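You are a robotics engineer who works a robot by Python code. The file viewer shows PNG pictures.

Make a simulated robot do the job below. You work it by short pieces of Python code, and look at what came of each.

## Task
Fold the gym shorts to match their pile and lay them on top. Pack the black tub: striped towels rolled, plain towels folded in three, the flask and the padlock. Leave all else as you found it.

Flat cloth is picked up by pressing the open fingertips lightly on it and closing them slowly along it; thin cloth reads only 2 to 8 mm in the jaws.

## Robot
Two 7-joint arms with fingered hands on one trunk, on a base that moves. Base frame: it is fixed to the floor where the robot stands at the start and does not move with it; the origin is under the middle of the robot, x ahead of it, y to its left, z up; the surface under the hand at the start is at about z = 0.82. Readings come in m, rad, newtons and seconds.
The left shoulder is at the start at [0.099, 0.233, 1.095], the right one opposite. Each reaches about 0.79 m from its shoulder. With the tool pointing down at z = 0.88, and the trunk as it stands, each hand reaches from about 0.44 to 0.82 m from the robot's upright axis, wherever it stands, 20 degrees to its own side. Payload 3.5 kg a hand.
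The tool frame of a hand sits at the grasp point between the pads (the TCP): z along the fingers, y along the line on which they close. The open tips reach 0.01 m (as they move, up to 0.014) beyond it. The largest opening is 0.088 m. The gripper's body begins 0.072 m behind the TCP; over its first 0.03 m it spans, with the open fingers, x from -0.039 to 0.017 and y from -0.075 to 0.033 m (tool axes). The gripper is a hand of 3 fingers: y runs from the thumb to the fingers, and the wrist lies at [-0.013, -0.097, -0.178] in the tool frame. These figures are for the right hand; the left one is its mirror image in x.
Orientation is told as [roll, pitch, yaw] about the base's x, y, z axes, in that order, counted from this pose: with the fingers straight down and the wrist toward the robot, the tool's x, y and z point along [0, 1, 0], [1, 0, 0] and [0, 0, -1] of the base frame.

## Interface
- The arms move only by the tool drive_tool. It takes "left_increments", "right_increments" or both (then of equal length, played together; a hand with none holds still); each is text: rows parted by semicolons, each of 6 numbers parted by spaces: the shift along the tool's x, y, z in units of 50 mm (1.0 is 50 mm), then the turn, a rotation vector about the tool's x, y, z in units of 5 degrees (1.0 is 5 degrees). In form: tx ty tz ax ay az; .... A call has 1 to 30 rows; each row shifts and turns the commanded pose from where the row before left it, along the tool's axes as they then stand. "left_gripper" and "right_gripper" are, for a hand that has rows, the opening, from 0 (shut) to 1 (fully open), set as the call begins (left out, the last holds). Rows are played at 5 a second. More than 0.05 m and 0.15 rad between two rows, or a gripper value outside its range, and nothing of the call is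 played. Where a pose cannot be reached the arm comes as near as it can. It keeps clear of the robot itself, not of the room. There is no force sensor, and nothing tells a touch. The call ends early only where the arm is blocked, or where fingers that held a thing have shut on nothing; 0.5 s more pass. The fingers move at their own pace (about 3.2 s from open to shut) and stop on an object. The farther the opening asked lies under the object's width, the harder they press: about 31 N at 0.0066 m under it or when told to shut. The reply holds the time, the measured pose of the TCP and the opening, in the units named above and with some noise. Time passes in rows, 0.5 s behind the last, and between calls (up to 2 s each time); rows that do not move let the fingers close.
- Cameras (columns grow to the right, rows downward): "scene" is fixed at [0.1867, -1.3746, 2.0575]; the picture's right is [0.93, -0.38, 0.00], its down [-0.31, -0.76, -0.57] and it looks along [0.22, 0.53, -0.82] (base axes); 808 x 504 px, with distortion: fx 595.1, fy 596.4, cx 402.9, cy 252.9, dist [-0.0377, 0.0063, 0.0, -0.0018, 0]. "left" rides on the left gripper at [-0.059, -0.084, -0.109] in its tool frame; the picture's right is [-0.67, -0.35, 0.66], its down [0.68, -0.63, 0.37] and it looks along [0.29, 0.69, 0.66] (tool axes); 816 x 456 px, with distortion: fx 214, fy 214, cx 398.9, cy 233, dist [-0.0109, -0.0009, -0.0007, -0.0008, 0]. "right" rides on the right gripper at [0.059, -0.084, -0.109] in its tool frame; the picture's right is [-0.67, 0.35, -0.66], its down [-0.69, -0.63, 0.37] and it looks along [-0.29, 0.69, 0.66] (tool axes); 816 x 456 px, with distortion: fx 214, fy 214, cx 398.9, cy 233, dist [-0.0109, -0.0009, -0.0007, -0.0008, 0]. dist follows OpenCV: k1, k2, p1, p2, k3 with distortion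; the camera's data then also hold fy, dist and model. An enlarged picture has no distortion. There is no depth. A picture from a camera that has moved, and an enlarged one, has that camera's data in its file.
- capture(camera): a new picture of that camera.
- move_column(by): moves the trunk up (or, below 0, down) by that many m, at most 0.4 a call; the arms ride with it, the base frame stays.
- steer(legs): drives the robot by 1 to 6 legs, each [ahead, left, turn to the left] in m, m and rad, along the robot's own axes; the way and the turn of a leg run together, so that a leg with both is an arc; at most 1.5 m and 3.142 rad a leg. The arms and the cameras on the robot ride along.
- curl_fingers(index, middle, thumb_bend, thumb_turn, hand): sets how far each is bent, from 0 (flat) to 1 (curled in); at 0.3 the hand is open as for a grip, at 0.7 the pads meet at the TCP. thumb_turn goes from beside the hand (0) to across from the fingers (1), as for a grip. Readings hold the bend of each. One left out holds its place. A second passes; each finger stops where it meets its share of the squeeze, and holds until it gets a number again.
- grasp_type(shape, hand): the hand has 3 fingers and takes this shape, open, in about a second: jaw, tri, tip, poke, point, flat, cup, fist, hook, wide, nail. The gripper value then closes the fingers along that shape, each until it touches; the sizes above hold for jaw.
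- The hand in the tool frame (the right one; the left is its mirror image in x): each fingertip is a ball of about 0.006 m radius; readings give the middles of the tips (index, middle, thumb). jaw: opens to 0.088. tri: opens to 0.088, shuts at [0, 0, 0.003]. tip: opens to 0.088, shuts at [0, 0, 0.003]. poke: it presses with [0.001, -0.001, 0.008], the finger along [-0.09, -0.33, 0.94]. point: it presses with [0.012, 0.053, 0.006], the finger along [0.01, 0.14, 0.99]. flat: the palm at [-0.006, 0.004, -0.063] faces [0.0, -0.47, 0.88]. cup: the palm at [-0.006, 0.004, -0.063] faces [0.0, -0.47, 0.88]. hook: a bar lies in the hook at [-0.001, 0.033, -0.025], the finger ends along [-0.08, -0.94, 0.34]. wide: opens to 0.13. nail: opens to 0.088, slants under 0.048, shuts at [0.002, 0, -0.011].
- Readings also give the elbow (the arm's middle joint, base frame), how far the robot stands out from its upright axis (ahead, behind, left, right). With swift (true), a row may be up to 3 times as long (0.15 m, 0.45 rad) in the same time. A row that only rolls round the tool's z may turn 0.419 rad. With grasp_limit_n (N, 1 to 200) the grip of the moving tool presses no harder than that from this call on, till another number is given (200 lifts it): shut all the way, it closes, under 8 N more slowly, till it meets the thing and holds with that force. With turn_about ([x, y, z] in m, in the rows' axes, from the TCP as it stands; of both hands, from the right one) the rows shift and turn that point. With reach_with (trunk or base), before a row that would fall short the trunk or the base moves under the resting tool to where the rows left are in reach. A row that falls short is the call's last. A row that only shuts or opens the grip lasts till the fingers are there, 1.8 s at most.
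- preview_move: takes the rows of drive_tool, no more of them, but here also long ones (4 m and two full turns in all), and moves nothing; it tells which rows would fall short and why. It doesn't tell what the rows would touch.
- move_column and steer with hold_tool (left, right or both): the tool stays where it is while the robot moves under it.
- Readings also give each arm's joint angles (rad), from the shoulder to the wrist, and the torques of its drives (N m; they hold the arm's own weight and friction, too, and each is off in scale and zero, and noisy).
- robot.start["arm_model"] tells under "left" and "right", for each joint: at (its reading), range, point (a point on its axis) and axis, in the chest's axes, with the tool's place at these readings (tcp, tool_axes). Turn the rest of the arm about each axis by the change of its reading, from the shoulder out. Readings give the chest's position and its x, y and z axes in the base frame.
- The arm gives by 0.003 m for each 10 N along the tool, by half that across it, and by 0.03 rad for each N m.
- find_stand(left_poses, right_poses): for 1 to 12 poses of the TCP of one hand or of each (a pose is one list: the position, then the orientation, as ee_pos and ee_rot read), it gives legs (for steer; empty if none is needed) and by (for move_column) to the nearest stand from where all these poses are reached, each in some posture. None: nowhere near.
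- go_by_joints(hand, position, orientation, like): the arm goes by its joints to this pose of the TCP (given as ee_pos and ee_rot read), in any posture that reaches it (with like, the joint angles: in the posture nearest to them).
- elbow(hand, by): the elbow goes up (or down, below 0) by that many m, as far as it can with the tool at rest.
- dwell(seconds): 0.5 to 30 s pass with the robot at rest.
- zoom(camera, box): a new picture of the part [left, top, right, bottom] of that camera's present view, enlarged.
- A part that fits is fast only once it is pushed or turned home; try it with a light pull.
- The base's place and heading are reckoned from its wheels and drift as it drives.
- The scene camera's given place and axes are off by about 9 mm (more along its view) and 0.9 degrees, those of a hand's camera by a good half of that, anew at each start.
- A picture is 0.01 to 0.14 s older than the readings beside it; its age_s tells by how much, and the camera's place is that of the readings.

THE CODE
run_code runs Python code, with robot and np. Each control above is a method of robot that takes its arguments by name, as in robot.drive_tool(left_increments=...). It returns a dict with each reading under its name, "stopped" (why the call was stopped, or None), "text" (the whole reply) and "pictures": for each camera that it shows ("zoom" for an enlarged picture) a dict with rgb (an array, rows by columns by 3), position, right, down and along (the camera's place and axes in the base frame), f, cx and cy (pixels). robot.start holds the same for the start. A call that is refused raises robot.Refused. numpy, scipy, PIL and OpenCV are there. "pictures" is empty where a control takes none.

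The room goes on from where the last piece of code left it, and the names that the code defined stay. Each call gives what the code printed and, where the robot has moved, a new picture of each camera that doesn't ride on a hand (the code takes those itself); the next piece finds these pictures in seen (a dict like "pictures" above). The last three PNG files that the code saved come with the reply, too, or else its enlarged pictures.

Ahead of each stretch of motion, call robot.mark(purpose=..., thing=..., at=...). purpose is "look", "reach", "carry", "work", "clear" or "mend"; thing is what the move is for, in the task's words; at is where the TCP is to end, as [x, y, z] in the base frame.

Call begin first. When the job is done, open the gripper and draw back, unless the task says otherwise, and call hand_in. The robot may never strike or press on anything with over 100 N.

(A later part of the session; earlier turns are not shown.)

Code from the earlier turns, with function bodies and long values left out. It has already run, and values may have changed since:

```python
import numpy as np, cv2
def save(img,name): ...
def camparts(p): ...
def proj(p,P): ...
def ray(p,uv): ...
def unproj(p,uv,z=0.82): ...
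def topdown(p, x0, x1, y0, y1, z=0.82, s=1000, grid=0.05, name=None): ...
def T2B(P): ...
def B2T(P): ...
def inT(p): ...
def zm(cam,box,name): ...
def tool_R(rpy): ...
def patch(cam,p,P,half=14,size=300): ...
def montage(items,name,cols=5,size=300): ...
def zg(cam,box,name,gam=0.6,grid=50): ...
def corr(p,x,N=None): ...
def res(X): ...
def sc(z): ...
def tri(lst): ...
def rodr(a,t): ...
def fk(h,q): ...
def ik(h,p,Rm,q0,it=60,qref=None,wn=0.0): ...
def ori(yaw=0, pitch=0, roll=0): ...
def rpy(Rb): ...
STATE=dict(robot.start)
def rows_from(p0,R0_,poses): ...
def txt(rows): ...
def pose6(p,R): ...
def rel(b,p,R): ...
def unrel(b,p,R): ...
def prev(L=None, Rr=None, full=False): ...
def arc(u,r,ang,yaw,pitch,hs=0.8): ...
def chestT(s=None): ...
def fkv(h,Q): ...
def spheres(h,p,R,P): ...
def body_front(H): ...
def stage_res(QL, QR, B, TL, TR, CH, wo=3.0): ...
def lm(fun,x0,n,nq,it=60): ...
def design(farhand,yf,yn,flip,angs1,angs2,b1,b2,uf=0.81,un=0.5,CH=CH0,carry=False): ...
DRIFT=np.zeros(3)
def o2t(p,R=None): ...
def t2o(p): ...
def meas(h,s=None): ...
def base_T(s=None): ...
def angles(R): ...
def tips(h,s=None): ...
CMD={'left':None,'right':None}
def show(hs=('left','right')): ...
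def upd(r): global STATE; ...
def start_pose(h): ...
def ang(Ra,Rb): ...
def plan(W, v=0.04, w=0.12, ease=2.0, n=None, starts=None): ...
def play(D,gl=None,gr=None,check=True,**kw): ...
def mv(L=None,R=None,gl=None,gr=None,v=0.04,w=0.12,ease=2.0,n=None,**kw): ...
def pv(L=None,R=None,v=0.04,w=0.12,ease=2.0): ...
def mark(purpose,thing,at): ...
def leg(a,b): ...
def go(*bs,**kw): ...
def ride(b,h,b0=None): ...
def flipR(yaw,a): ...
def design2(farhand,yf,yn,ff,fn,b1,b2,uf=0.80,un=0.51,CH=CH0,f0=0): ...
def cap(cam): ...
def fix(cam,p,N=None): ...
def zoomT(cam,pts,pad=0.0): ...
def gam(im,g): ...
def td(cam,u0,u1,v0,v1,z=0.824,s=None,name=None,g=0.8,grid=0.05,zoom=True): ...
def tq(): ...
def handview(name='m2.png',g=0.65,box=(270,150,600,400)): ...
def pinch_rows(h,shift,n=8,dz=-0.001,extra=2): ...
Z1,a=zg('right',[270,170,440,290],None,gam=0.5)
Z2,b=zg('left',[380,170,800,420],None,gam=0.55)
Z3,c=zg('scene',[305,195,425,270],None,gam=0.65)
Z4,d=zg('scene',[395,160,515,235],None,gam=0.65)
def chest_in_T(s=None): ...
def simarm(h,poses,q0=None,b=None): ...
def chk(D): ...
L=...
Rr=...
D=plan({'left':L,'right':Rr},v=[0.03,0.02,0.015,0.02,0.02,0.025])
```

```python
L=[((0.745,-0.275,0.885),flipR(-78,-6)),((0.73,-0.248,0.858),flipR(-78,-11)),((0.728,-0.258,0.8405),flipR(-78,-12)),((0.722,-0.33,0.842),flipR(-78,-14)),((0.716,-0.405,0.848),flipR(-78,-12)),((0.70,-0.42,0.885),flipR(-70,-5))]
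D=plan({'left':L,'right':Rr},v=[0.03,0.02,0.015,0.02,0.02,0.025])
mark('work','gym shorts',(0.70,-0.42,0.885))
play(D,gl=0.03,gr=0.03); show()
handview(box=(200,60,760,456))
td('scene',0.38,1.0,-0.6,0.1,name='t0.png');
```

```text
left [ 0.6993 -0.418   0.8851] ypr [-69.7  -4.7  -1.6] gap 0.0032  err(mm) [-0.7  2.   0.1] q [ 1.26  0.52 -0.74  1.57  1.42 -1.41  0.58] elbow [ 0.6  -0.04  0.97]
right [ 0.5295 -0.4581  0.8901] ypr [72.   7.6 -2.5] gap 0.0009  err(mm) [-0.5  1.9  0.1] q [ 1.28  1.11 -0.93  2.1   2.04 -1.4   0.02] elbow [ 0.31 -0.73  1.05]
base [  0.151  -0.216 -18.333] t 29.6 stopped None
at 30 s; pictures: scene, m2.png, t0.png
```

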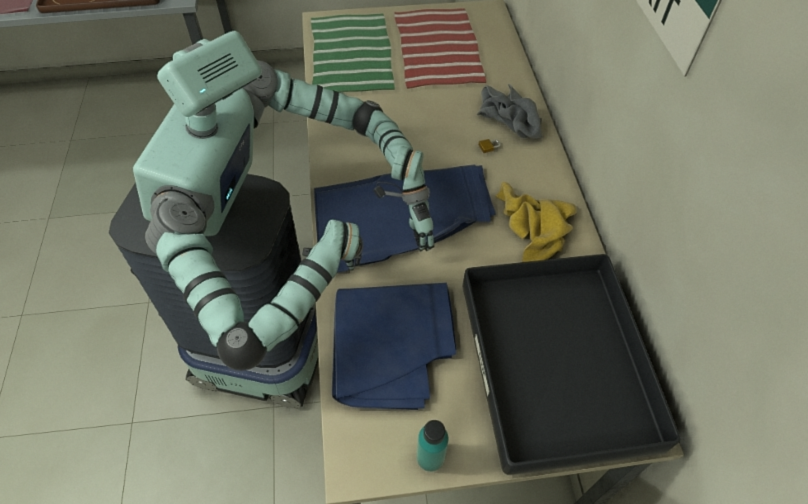

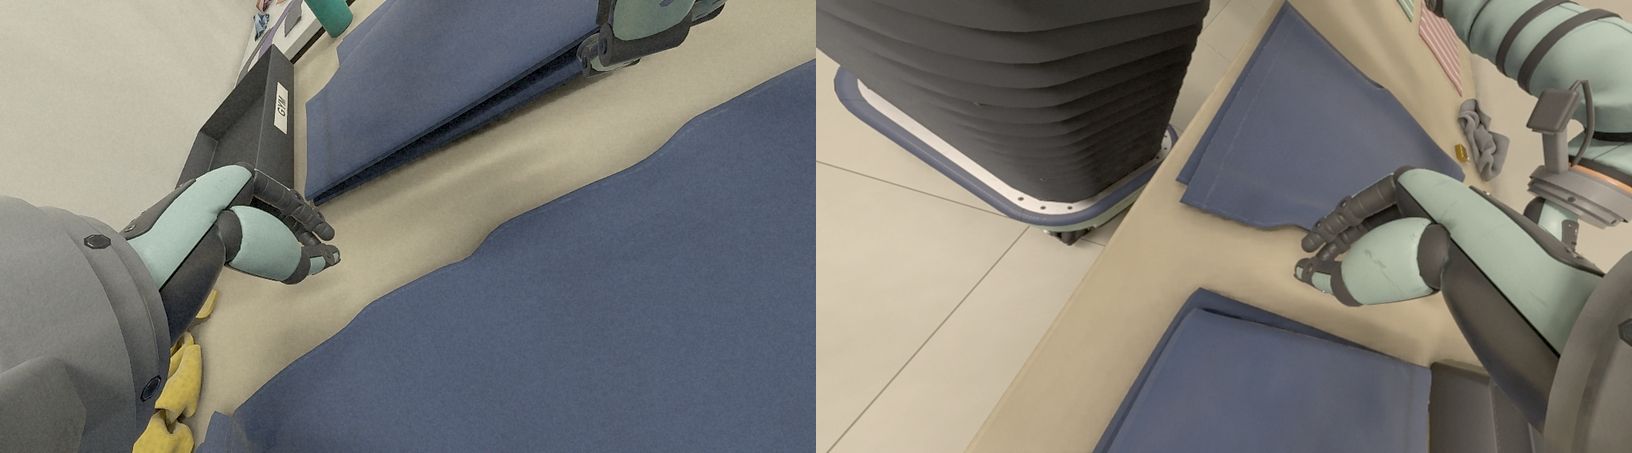

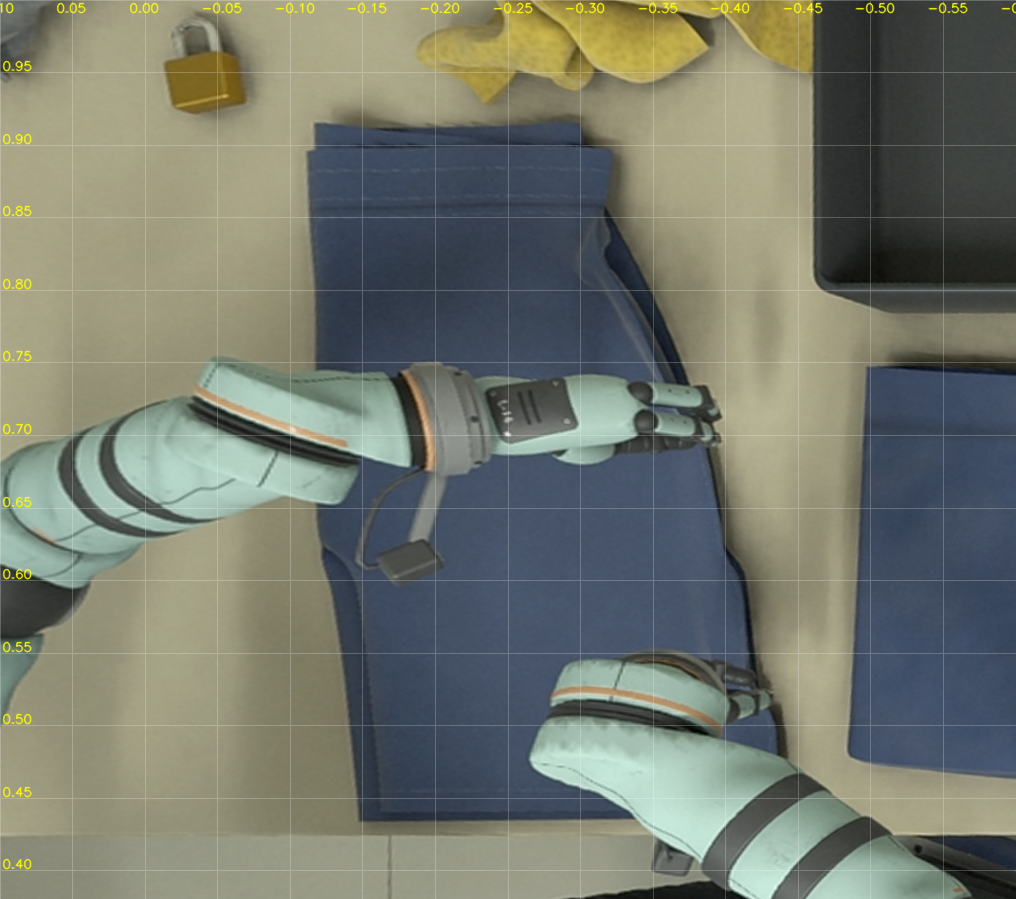

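```python
b1=np.array((0.04,-0.268,0)); b2=np.array((-0.05,-0.655,0))
print(ride(b1,'left')[0],ride(b1,'right')[0])
L=[(b1,(0.64,-0.17,0.88),ori(0)),(b1,(0.64,-0.17,0.83),ori(0)),(b1,(0.66,-0.17,1.0),ori(0,-15)),(b1,(0.78,-0.17,1.13),ori(0,-35)),(b2,(0.62,-0.557,0.99),ori(0,-40)),(b2,(0.5,-0.557,0.88),ori(0,-45)),(b2,(0.43,-0.557,0.92),ori(0,-35))]
Rr=[(b,(p[0],p[1]-0.195,p[2]),R) for b,p,R in L]
print(prev(L,Rr))
def simb(h,lst,q0=None):
    q=q0
    for b,p,R in lst:
        o=simarm(h,[(np.array(p),R)],q,b)[0]; q=o[0]; print(h,q.round(2),'err %.3f'%o[1],'elbow',o[2].round(2),'wrist',o[3].round(2),'cam',o[4].round(2))
simb('left',L); simb('right',Rr)
```

```text
[ 0.6245 -0.2875  0.8851] [ 0.4759 -0.3789  0.8901]
every row is in reach
left [ 1.24  0.67 -0.79  1.73  1.26 -1.9   1.65] err 0.000 elbow [0.4  0.08 0.98] wrist [ 0.54 -0.16  1.06] cam [ 0.56 -0.23  0.99]
left [ 1.16  0.65 -0.83  1.69  1.11 -1.78  1.6 ] err 0.000 elbow [0.39 0.08 0.96] wrist [ 0.54 -0.16  1.01] cam [ 0.56 -0.23  0.94]
left [ 1.37  0.72 -0.7   1.82  1.22 -1.99  1.69] err 0.000 elbow [0.41 0.08 1.03] wrist [ 0.52 -0.16  1.15] cam [ 0.55 -0.23  1.08]
left [ 1.61  0.63 -0.68  1.37  0.81 -1.5   1.3 ] err 0.000 elbow [0.44 0.04 1.08] wrist [ 0.6  -0.16  1.22] cam [ 0.65 -0.23  1.17]
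left [ 1.22  0.69 -0.78  1.83  0.48 -1.56  1.61] err 0.000 elbow [ 0.31 -0.3   0.98] wrist [ 0.43 -0.54  1.06] cam [ 0.49 -0.62  1.02]
left [ 0.84  0.7  -0.96  2.17  0.05 -1.71  1.85] err 0.000 elbow [ 0.23 -0.27  0.89] wrist [ 0.31 -0.54  0.94] cam [ 0.36 -0.62  0.9 ]
left [ 0.76  0.56 -0.77  2.45  0.43 -2.14  1.73] err 0.000 elbow [ 0.22 -0.3   0.86] wrist [ 0.25 -0.54  1.01] cam [ 0.3  -0.62  0.96]
right [ 1.45  0.84 -1.12  1.74  1.33 -1.65  1.73] err 0.000 elbow [ 0.41 -0.63  1.05] wrist [ 0.54 -0.38  1.06] cam [ 0.56 -0.31  0.99]
right [ 1.37  0.8  -1.15  1.71  1.2  -1.56  1.72] err 0.000 elbow [ 0.41 -0.63  1.02] wrist [ 0.54 -0.38  1.01] cam [ 0.56 -0.31  0.94]
right [ 1.59  0.91 -1.04  1.84  1.29 -1.74  1.79] err 0.000 elbow [ 0.41 -0.64  1.1 ] wrist [ 0.52 -0.38  1.15] cam [ 0.55 -0.31  1.08]
right [ 1.74  0.77 -0.96  1.38  0.93 -1.39  1.44] err 0.000 elbow [ 0.43 -0.59  1.13] wrist [ 0.6  -0.38  1.22] cam [ 0.65 -0.31  1.17]
right [ 1.4   0.85 -1.05  1.84  0.57 -1.53  1.84] err 0.000 elbow [ 0.31 -1.03  1.04] wrist [ 0.43 -0.76  1.06] cam [ 0.49 -0.69  1.02]
right [ 1.05  0.83 -1.2   2.18  0.19 -1.84  2.14] err 0.000 elbow [ 0.27 -1.05  0.95] wrist [ 0.31 -0.76  0.94] cam [ 0.36 -0.69  0.9 ]
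right [ 0.97  0.76 -0.96  2.47  0.63 -2.24  2.08] err 0.000 elbow [ 0.26 -1.04  0.93] wrist [ 0.25 -0.76  1.01] cam [ 0.3  -0.69  0.96]
at 30 s; pictures: scene
```

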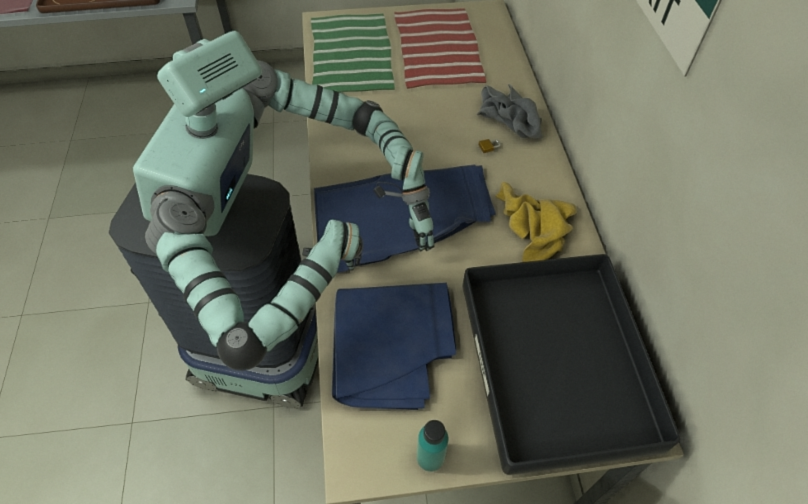

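```python
mark('reach','gym shorts',(0.638,-0.168,0.835))
go(b1)
D=plan({'left':[((0.638,-0.168,0.868),ori(0))],'right':[((0.638,-0.368,0.868),ori(0))]}); chk(D)
play(D,gl=0.88,gr=0.88); show(); print(STATE['left_fingertips'],STATE['right_fingertips'])
a=td('left',0.4,1.0,-0.6,0.0,s=1100,g=0.6,z=0.828); b=td('right',0.4,1.0,-0.6,0.0,s=1100,g=0.6,z=0.828); c=td('scene',0.4,1.0,-0.6,0.0,s=1100,g=0.7,z=0.828)
save(np.hstack([a,b,c]),'m.png')
handview(box=(200,60,760,456))
```

```text
left n 16 ikerr 0.000 low elbow [0.41 0.06 0.97] low wrist [ 0.54 -0.16  1.05] low cam [ 0.55 -0.23  0.98] end q [ 1.2   0.69 -0.79  1.75  1.23 -1.89  1.65] end elbow [0.4  0.08 0.97]
right n 16 ikerr 0.000 low elbow [ 0.41 -0.64  1.04] low wrist [ 0.54 -0.38  1.05] low cam [ 0.55 -0.31  0.98] end q [ 1.42  0.83 -1.12  1.75  1.3  -1.64  1.73] end elbow [ 0.41 -0.64  1.04]
every row is in reach
left [ 0.6381 -0.1672  0.8682] ypr [-0.3 -0.2 -0.1] gap 0.0783  err(mm) [0.1 0.8 0.2] q [ 1.2   0.7  -0.78  1.78  1.23 -1.9   1.66] elbow [0.4  0.09 0.97]
right [ 0.6381 -0.367   0.8674] ypr [-0.   0.3 -0. ] gap 0.076  err(mm) [ 0.1  1.  -0.6] q [ 1.43  0.83 -1.12  1.76  1.31 -1.66  1.74] elbow [ 0.41 -0.64  1.04]
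base [ 0.043 -0.268 -0.415] t 35.2 stopped None
[[-0.0046, 0.044, 0.0043], [0.009, 0.044, 0.0031], [-0.0001, -0.0463, 0.0032]] [[0.0051, 0.0452, 0.003], [-0.0097, 0.0438, 0.0035], [0.0001, -0.0454, 0.0025]]
at 35 s; pictures: scene, m.png, m2.png
```

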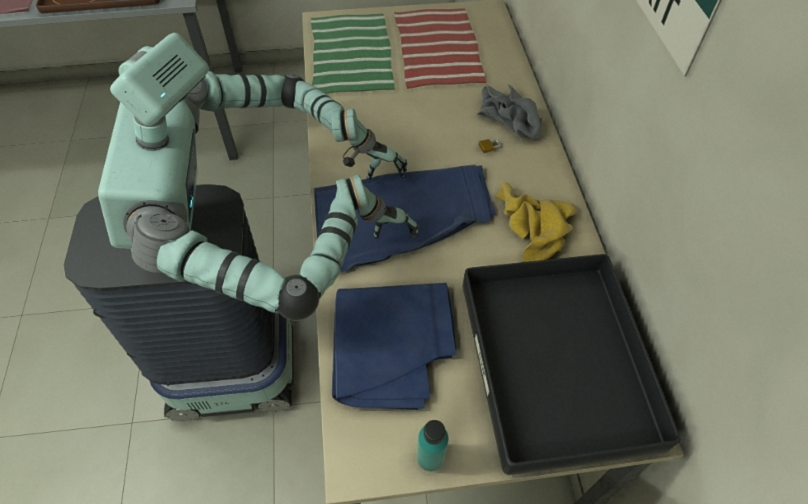

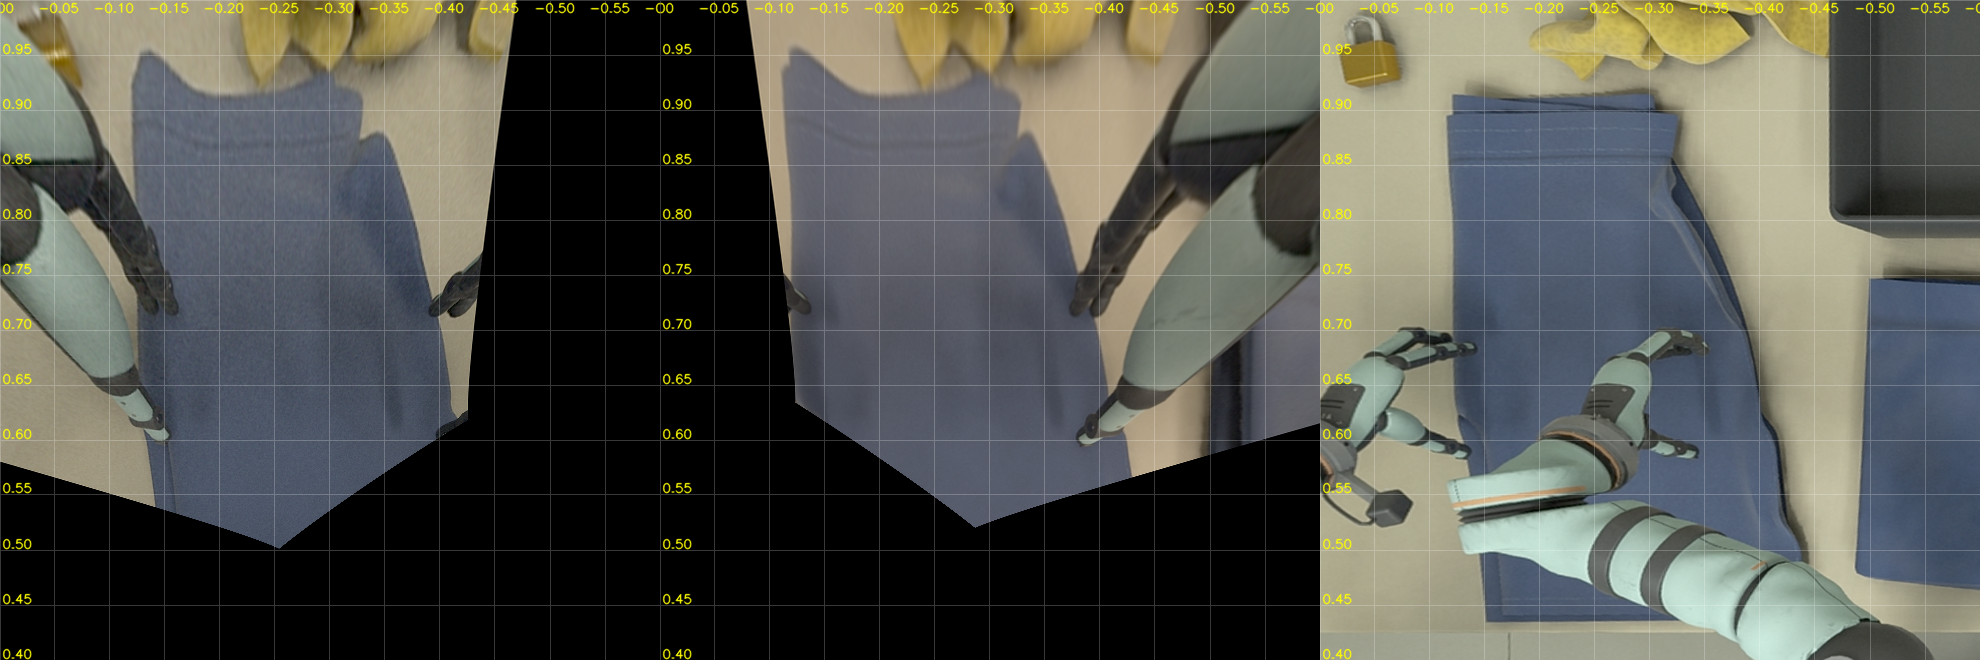

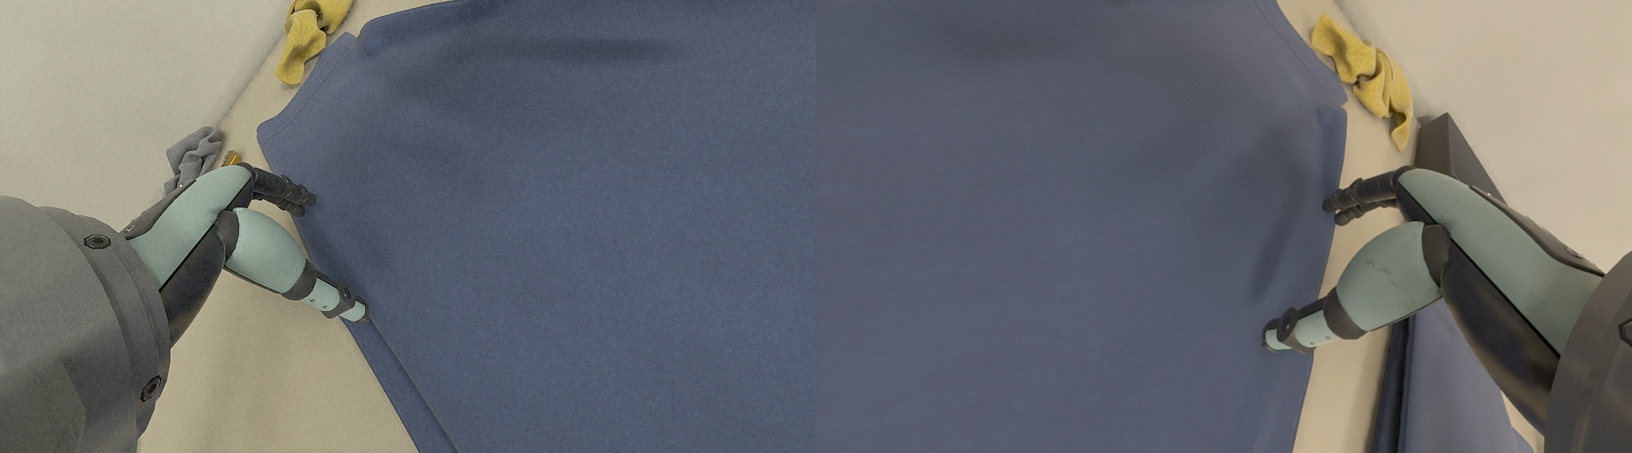

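```python
mark('work','gym shorts',(0.638,-0.168,0.832))
mv(L=[((0.638,-0.168,0.8305),ori(0))],R=[((0.638,-0.368,0.8305),ori(0))],v=0.012,ease=1.5)
show(); tq()
play({'left':pinch_rows('left',0,n=14,dz=0),'right':pinch_rows('right',0,n=14,dz=0)},gl=0,gr=0)
show(); tq(); print(STATE['left_fingertips'],STATE['right_fingertips'])
handview(box=(270,120,620,400))
zg('scene',[330,180,450,270],'z1.png',gam=0.6,grid=0);
td('scene',0.38,1.0,-0.6,0.1,name='t0.png');
```

```text
left [ 0.6375 -0.1679  0.8327] ypr [-0.3 -0.3 -0.1] gap 0.0783  err(mm) [-0.5  0.1  2.2] q [ 1.13  0.67 -0.82  1.74  1.13 -1.8   1.62] elbow [0.39 0.09 0.96]
right [ 0.6377 -0.3674  0.8332] ypr [-0.  -0.2 -0. ] gap 0.0757  err(mm) [-0.3  0.6  2.7] q [ 1.36  0.8  -1.14  1.74  1.2  -1.59  1.74] elbow [ 0.4  -0.63  1.02]
base [ 0.043 -0.268 -0.42 ] t 36.6 stopped None
tq L [11.24, 3.16, 3.75, 1.67, 0.16, 0.03, 0.02] R [10.88, 3.84, 3.97, 0.37, 0.3, 0.25, 0.14]
left [ 0.6379 -0.1682  0.834 ] ypr [-0.3 -0.2 -0.2] gap 0.0  err(mm) [-0.1 -0.2  3.5] q [ 1.14  0.67 -0.81  1.74  1.13 -1.81  1.62] elbow [0.39 0.08 0.96]
right [ 0.6374 -0.3664  0.8335] ypr [-0.   0.1  0.1] gap 0.0  err(mm) [-0.6  1.6  3. ] q [ 1.36  0.8  -1.14  1.73  1.21 -1.59  1.73] elbow [ 0.4  -0.63  1.02]
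base [ 0.043 -0.268 -0.415] t 43.7 stopped None
tq L [9.62, 3.77, 2.86, 1.09, 0.24, -0.24, -0.07] R [10.61, 4.7, 3.46, -0.47, 0.08, -0.19, 0.04]
[[-0.0049, 0.0006, 0.0035], [0.0094, 0.0003, 0.0032], [-0.0002, -0.0142, 0.0018]] [[0.0043, -0.0063, 0.0002], [-0.0085, -0.0059, 0.0009], [0.0008, -0.0241, 0.0017]]
at 44 s; pictures: scene, m2.png, z1.png, t0.png
```

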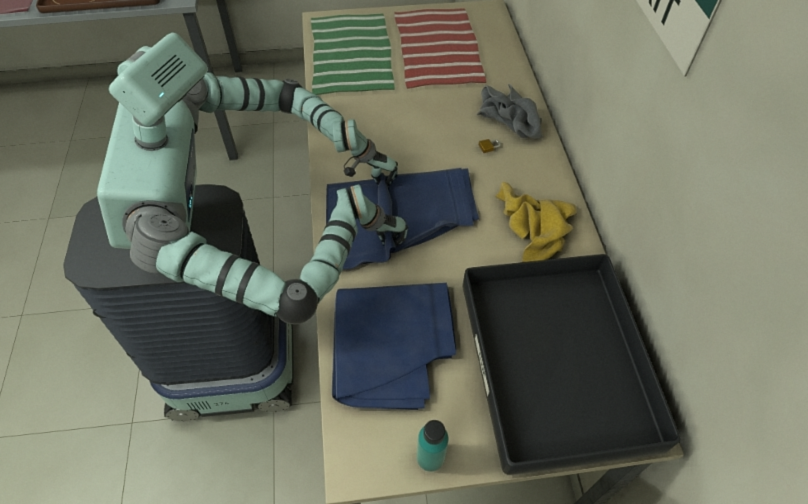

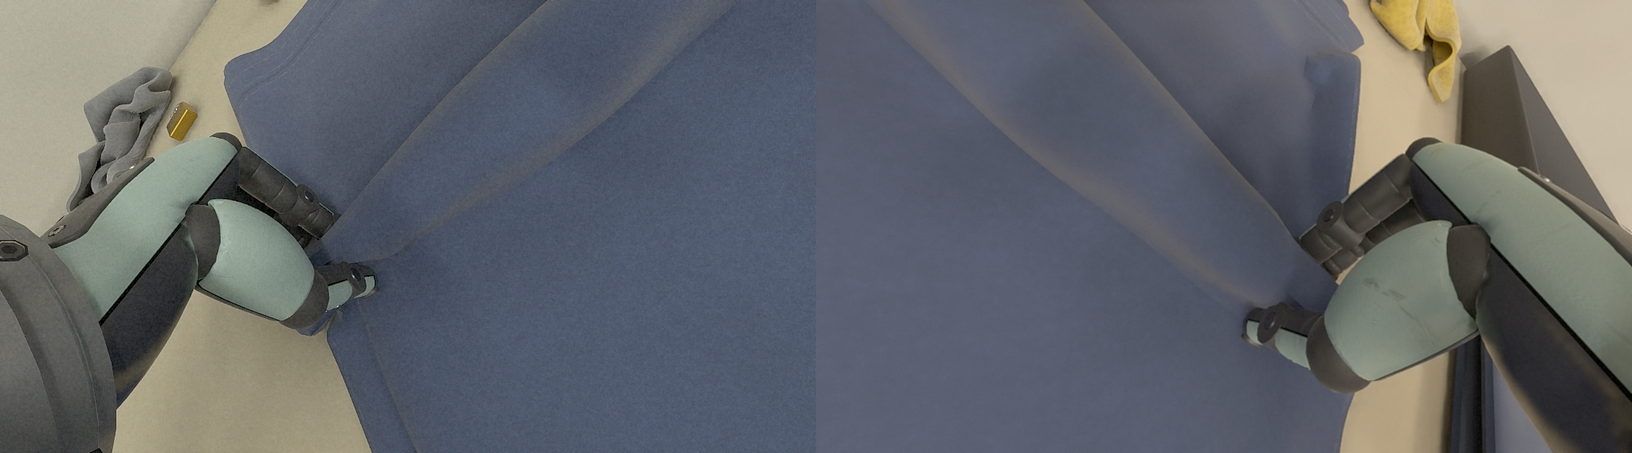

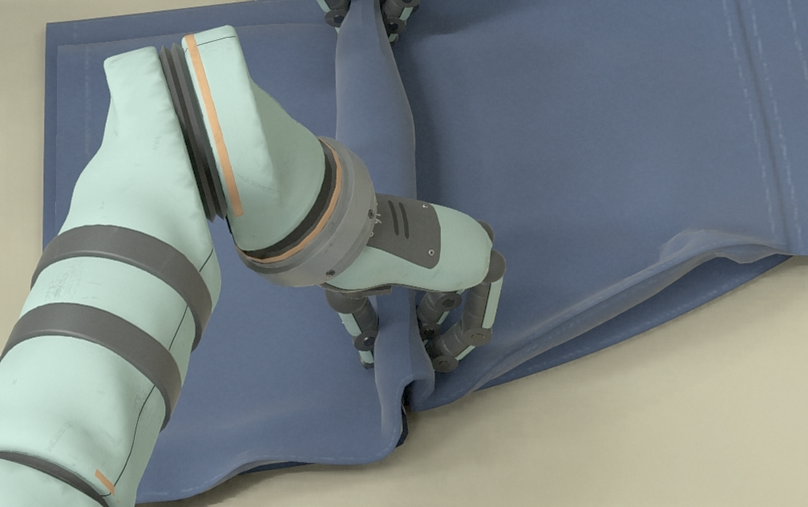

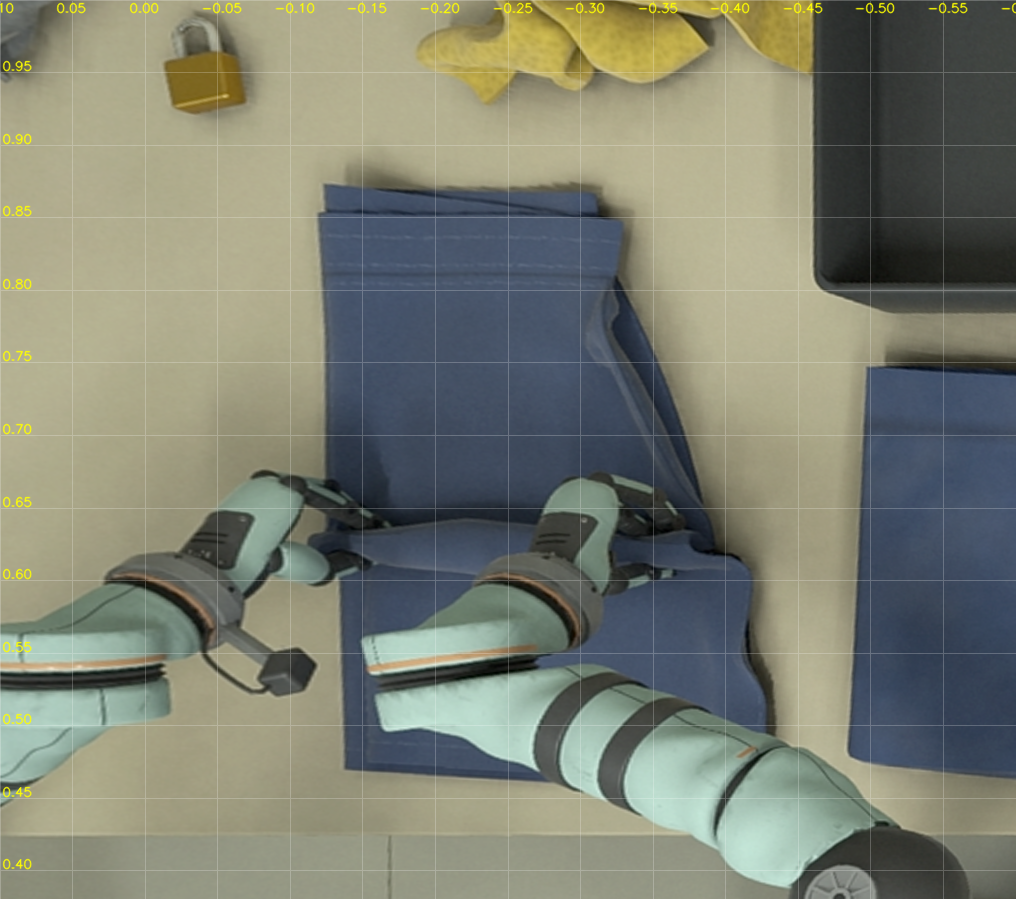

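```python
mark('carry','gym shorts',(0.76,-0.168,1.135))
L=[((0.642,-0.168,0.90),ori(0,-2)),((0.69,-0.168,1.04),ori(0,-15)),((0.76,-0.168,1.135),ori(0,-30))]
Rr=[((p[0],p[1]-0.2,p[2]),R) for p,R in L]
D=plan({'left':L,'right':Rr},v=[0.018,0.028,0.028],ease=3); chk(D)
play(D); show(); print(STATE['left_fingertips'],STATE['right_fingertips'])
save(np.vstack([gam(cap('left')['rgb'],0.6),gam(cap('right')['rgb'],0.6)]),'m2.png')
zg('scene',[330,80,560,290],'z1.png',gam=0.6,grid=0);
```

```text
left n 17 ikerr 0.000 low elbow [0.39 0.08 0.96] low wrist [ 0.54 -0.16  1.01] low cam [ 0.55 -0.23  0.94] end q [ 1.63  0.67 -0.67  1.42  0.97 -1.64  1.34] end elbow [0.44 0.04 1.09]
right n 17 ikerr 0.000 low elbow [ 0.4  -0.63  1.02] low wrist [ 0.54 -0.38  1.01] low cam [ 0.55 -0.31  0.94] end q [ 1.77  0.79 -0.95  1.41  1.09 -1.49  1.44] end elbow [ 0.42 -0.59  1.14]
every row is in reach
left [ 0.7599 -0.1681  1.1351] ypr [  0.1 -29.8  -0.1] gap 0.0  err(mm) [-0.1 -0.1  0.1] q [ 1.63  0.67 -0.65  1.44  0.99 -1.68  1.35] elbow [0.44 0.04 1.09]
right [ 0.7602 -0.3671  1.1353] ypr [ -0.1 -29.8  -0.2] gap 0.0  err(mm) [0.2 0.9 0.3] q [ 1.77  0.78 -0.93  1.43  1.09 -1.53  1.45] elbow [ 0.42 -0.6   1.14]
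base [ 0.043 -0.268 -0.415] t 47.7 stopped None
[[-0.0049, 0.0006, 0.0035], [0.0101, 0.002, 0.0034], [-0.0002, -0.0142, 0.0018]] [[0.0049, -0.0046, 0.0004], [-0.0085, -0.0052, 0.0017], [0.0, -0.0224, 0.0021]]
at 48 s; pictures: scene, m2.png, z1.png
```

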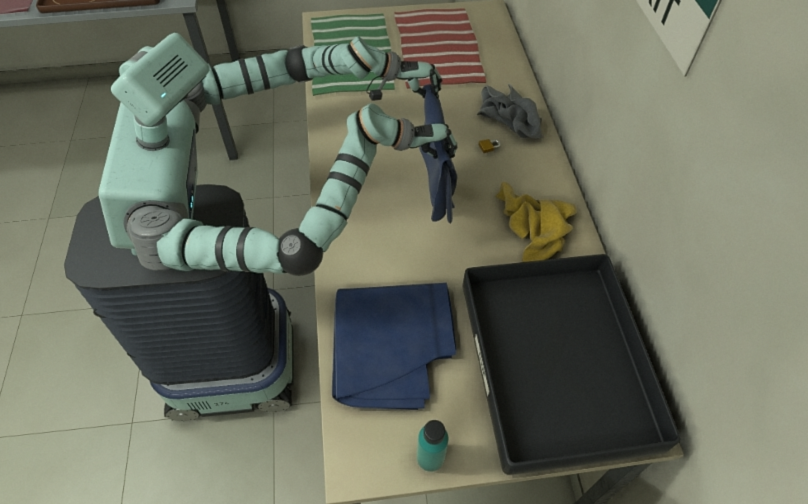

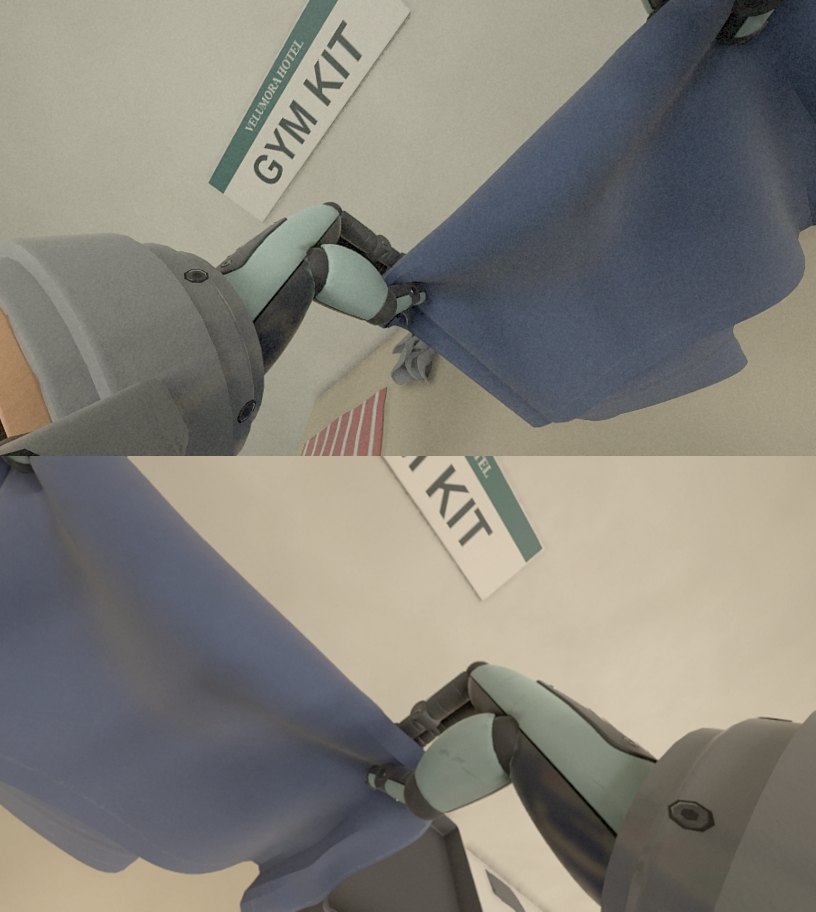

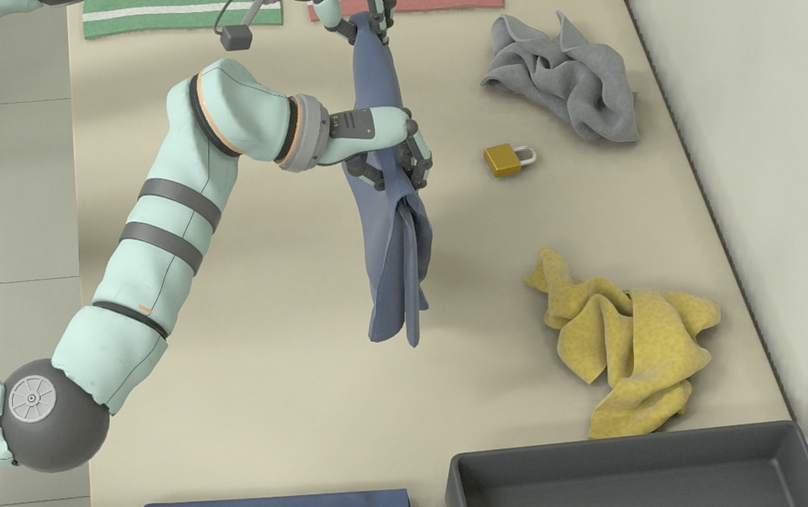

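```python
b2=np.array((-0.005,-0.653,-1.5))
print(ride(b2,'left')[0],ride(b2,'right')[0])
a=td('scene',0.40,0.82,-0.88,-0.44,z=0.846,s=1500,g=0.7,name='t0.png')
mark('carry','gym shorts',ride(b2,'left')[0])
go(b2); show()
a=td('left',0.35,0.85,-0.9,-0.4,s=1200,g=0.55,z=0.846); b=td('right',0.35,0.85,-0.9,-0.4,s=1200,g=0.55,z=0.846); c=td('scene',0.35,0.85,-0.9,-0.4,s=1200,g=0.7,z=0.846)
save(np.hstack([a,b,c]),'m.png')
```

```text
[ 0.7137 -0.5668  1.1351] [ 0.7102 -0.7657  1.1353]
left [ 0.7148 -0.5726  1.1355] ypr [ -0.9 -29.8  -0.1] gap 0.0  q [ 1.63  0.67 -0.65  1.44  0.99 -1.68  1.35] elbow [ 0.4  -0.35  1.09]
right [ 0.7113 -0.7717  1.1351] ypr [ -1.2 -29.8  -0.1] gap 0.0  q [ 1.77  0.78 -0.93  1.43  1.09 -1.53  1.45] elbow [ 0.37 -0.99  1.14]
base [-0.003 -0.657 -1.487] t 53.3 stopped None
at 54 s; pictures: scene, t0.png, m.png
```

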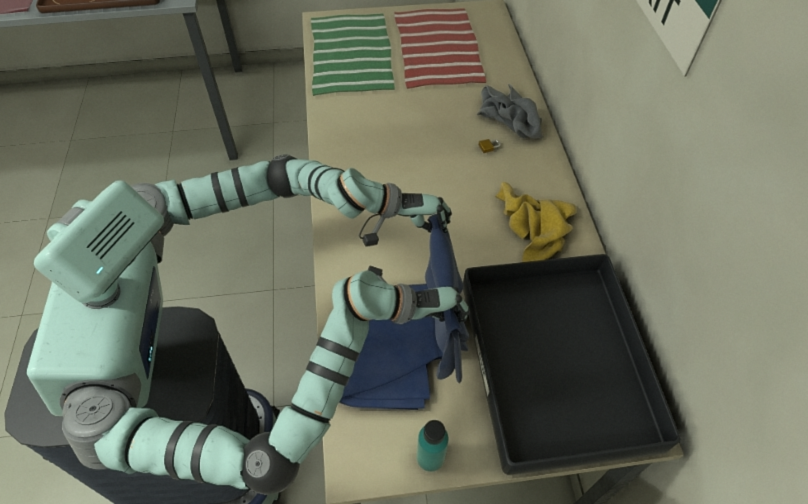

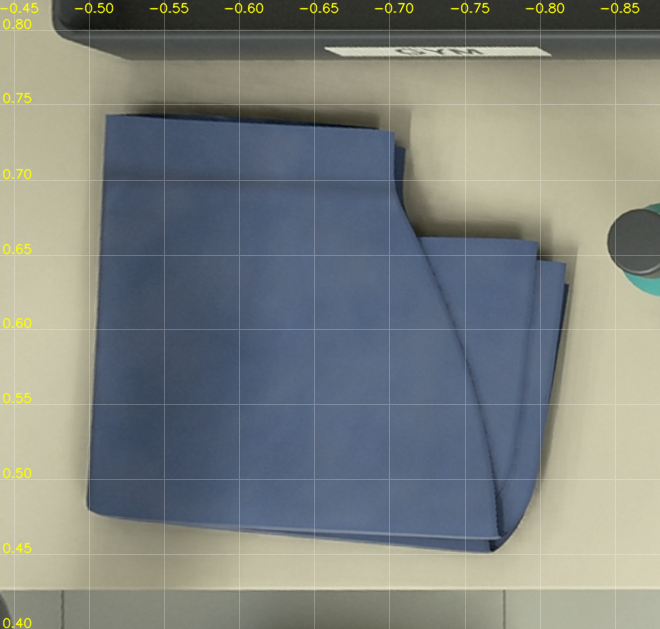

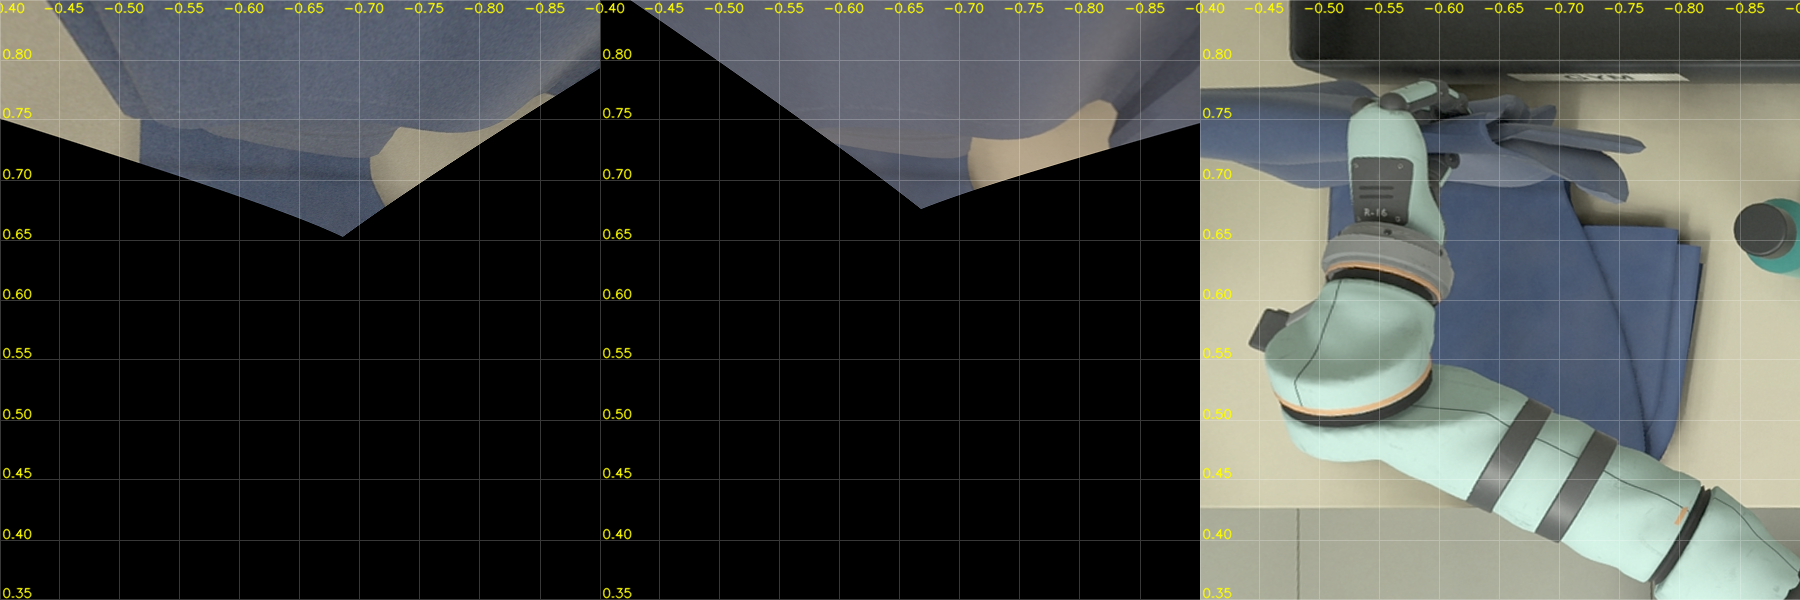

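```python
DRIFT[:]=[0,0.006,0]; CMD['left']=CMD['right']=None
def pair(u,z,pitch,vc=-0.650,u0=0.505,yaw=-3,half=0.0995):
    a=np.radians(yaw); f=np.array([np.cos(a),np.sin(a),0]); l=np.array([-np.sin(a),np.cos(a),0])
    c=np.array([u0,vc,z])+f*(u-u0); return (c+l*half,ori(yaw,pitch)),(c-l*half,ori(yaw,pitch))
W=[pair(0.745,1.098,-32),pair(0.705,1.022,-36),pair(0.63,0.982,-40),pair(0.555,0.915,-44)]
D=plan({'left':[w[0] for w in W],'right':[w[1] for w in W]},v=[0.016,0.02,0.02,0.02],ease=2); chk(D)
mark('carry','gym shorts',W[-1][0][0])
play(D); show()
save(np.vstack([gam(cap('left')['rgb'],0.55),gam(cap('right')['rgb'],0.55)]),'m2.png')
td('scene',0.40,0.82,-0.88,-0.44,z=0.853,s=1800,g=0.6,name='t0.png');
```

```text
left n 19 ikerr 0.000 low elbow [ 0.29 -0.26  0.91] low wrist [ 0.37 -0.53  0.98] low cam [ 0.42 -0.61  0.94] end q [ 0.87  0.77 -0.85  2.22  0.19 -1.67  1.76] end elbow [ 0.29 -0.26  0.91]
right n 19 ikerr 0.000 low elbow [ 0.32 -1.04  0.96] low wrist [ 0.36 -0.75  0.98] low cam [ 0.42 -0.69  0.94] end q [ 1.14  0.79 -1.14  2.19  0.37 -1.96  2.13] end elbow [ 0.32 -1.04  0.96]
every row is in reach
left [ 0.5603 -0.5526  0.9148] ypr [ -3.2 -43.9   0.3] gap 0.0  err(mm) [ 0.1  0.6 -0.2] q [ 0.87  0.76 -0.84  2.23  0.19 -1.68  1.74] elbow [ 0.29 -0.26  0.91]
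right [ 0.5497 -0.7511  0.9151] ypr [ -2.5 -44.   -0.3] gap 0.0  err(mm) [-0.   0.9  0.1] q [ 1.13  0.78 -1.13  2.2   0.36 -1.96  2.12] elbow [ 0.32 -1.04  0.96]
base [-0.003 -0.651 -1.469] t 58.8 stopped None
at 59 s; pictures: scene, m2.png, t0.png
```

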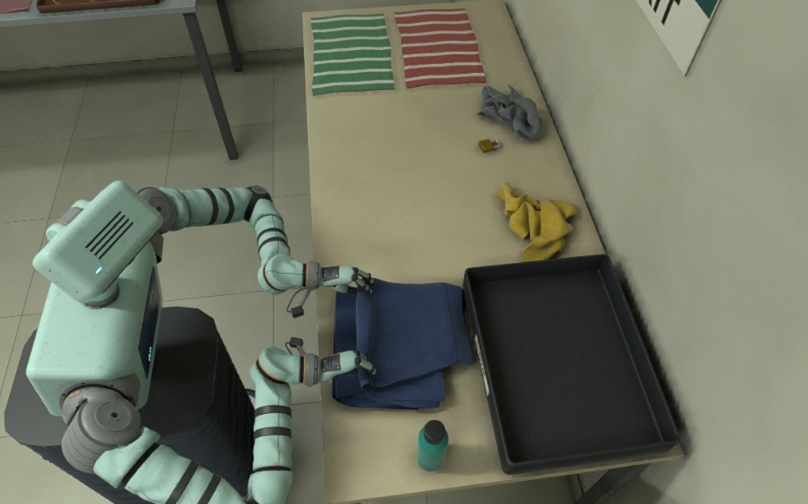

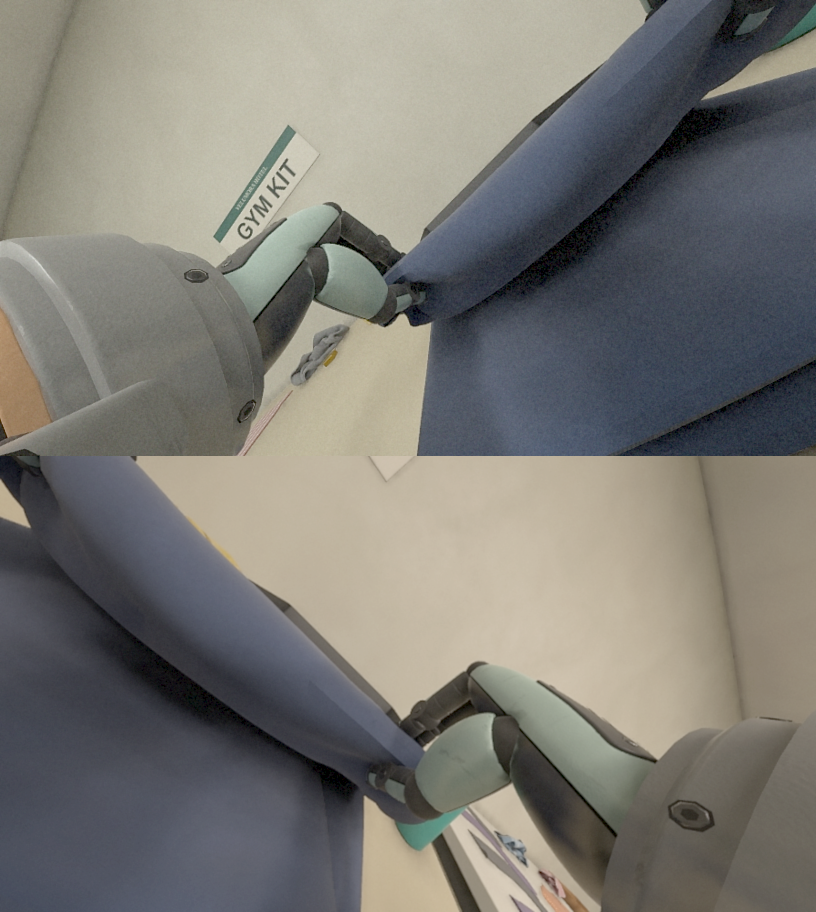

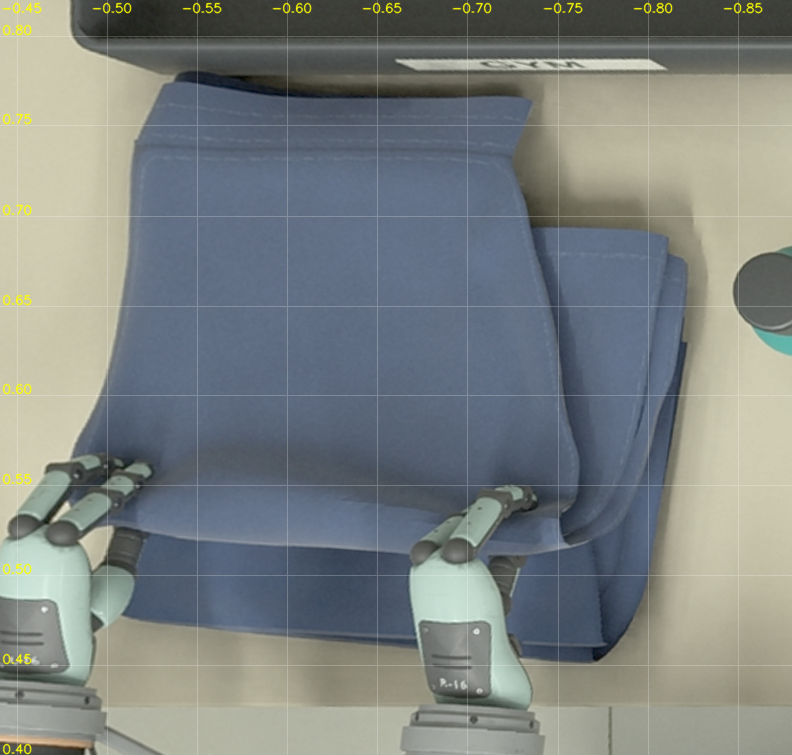

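```python
W=[pair(0.522,0.892,-45,vc=-0.646),pair(0.502,0.874,-45,vc=-0.645)]
D=plan({'left':[w[0] for w in W],'right':[w[1] for w in W]},v=0.014,ease=1.5); chk(D)
mark('carry','gym shorts',W[-1][0][0])
play(D); show(); print(tips('left'),tips('right'))
handview(box=(300,100,760,420),g=0.5)
td('scene',0.40,0.82,-0.88,-0.44,z=0.856,s=1800,g=0.6,name='t0.png');
```

```text
left n 7 ikerr 0.000 low elbow [ 0.25 -0.25  0.88] low wrist [ 0.31 -0.52  0.93] low cam [ 0.37 -0.6   0.89] end q [ 0.71  0.77 -0.95  2.32 -0.01 -1.7   1.83] end elbow [ 0.25 -0.25  0.88]
right n 7 ikerr 0.000 low elbow [ 0.29 -1.03  0.92] low wrist [ 0.3  -0.75  0.93] low cam [ 0.36 -0.68  0.89] end q [ 0.99  0.73 -1.23  2.27  0.21 -2.09  2.2 ] end elbow [ 0.29 -1.03  0.92]
every row is in reach
left [ 0.5078 -0.5443  0.874 ] ypr [ -3.1 -45.1   0. ] gap 0.0  err(mm) [0.6 1.2 0. ] q [ 0.7   0.78 -0.94  2.33 -0.01 -1.7   1.83] elbow [ 0.25 -0.24  0.89]
right [ 0.4968 -0.7428  0.8754] ypr [ -3.  -45.1   0.2] gap 0.0  err(mm) [0.  1.4 1.4] q [ 0.99  0.72 -1.23  2.28  0.21 -2.1   2.19] elbow [ 0.29 -1.03  0.92]
base [-0.003 -0.651 -1.469] t 60.6 stopped None
[[ 0.5108 -0.5506  0.8719]
 [ 0.5123 -0.5362  0.871 ]
 [ 0.5003 -0.5457  0.862 ]] [[ 0.4953 -0.7377  0.8717]
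 [ 0.495  -0.7523  0.8719]
 [ 0.4835 -0.7418  0.8588]]
at 61 s; pictures: scene, m2.png, t0.png
```

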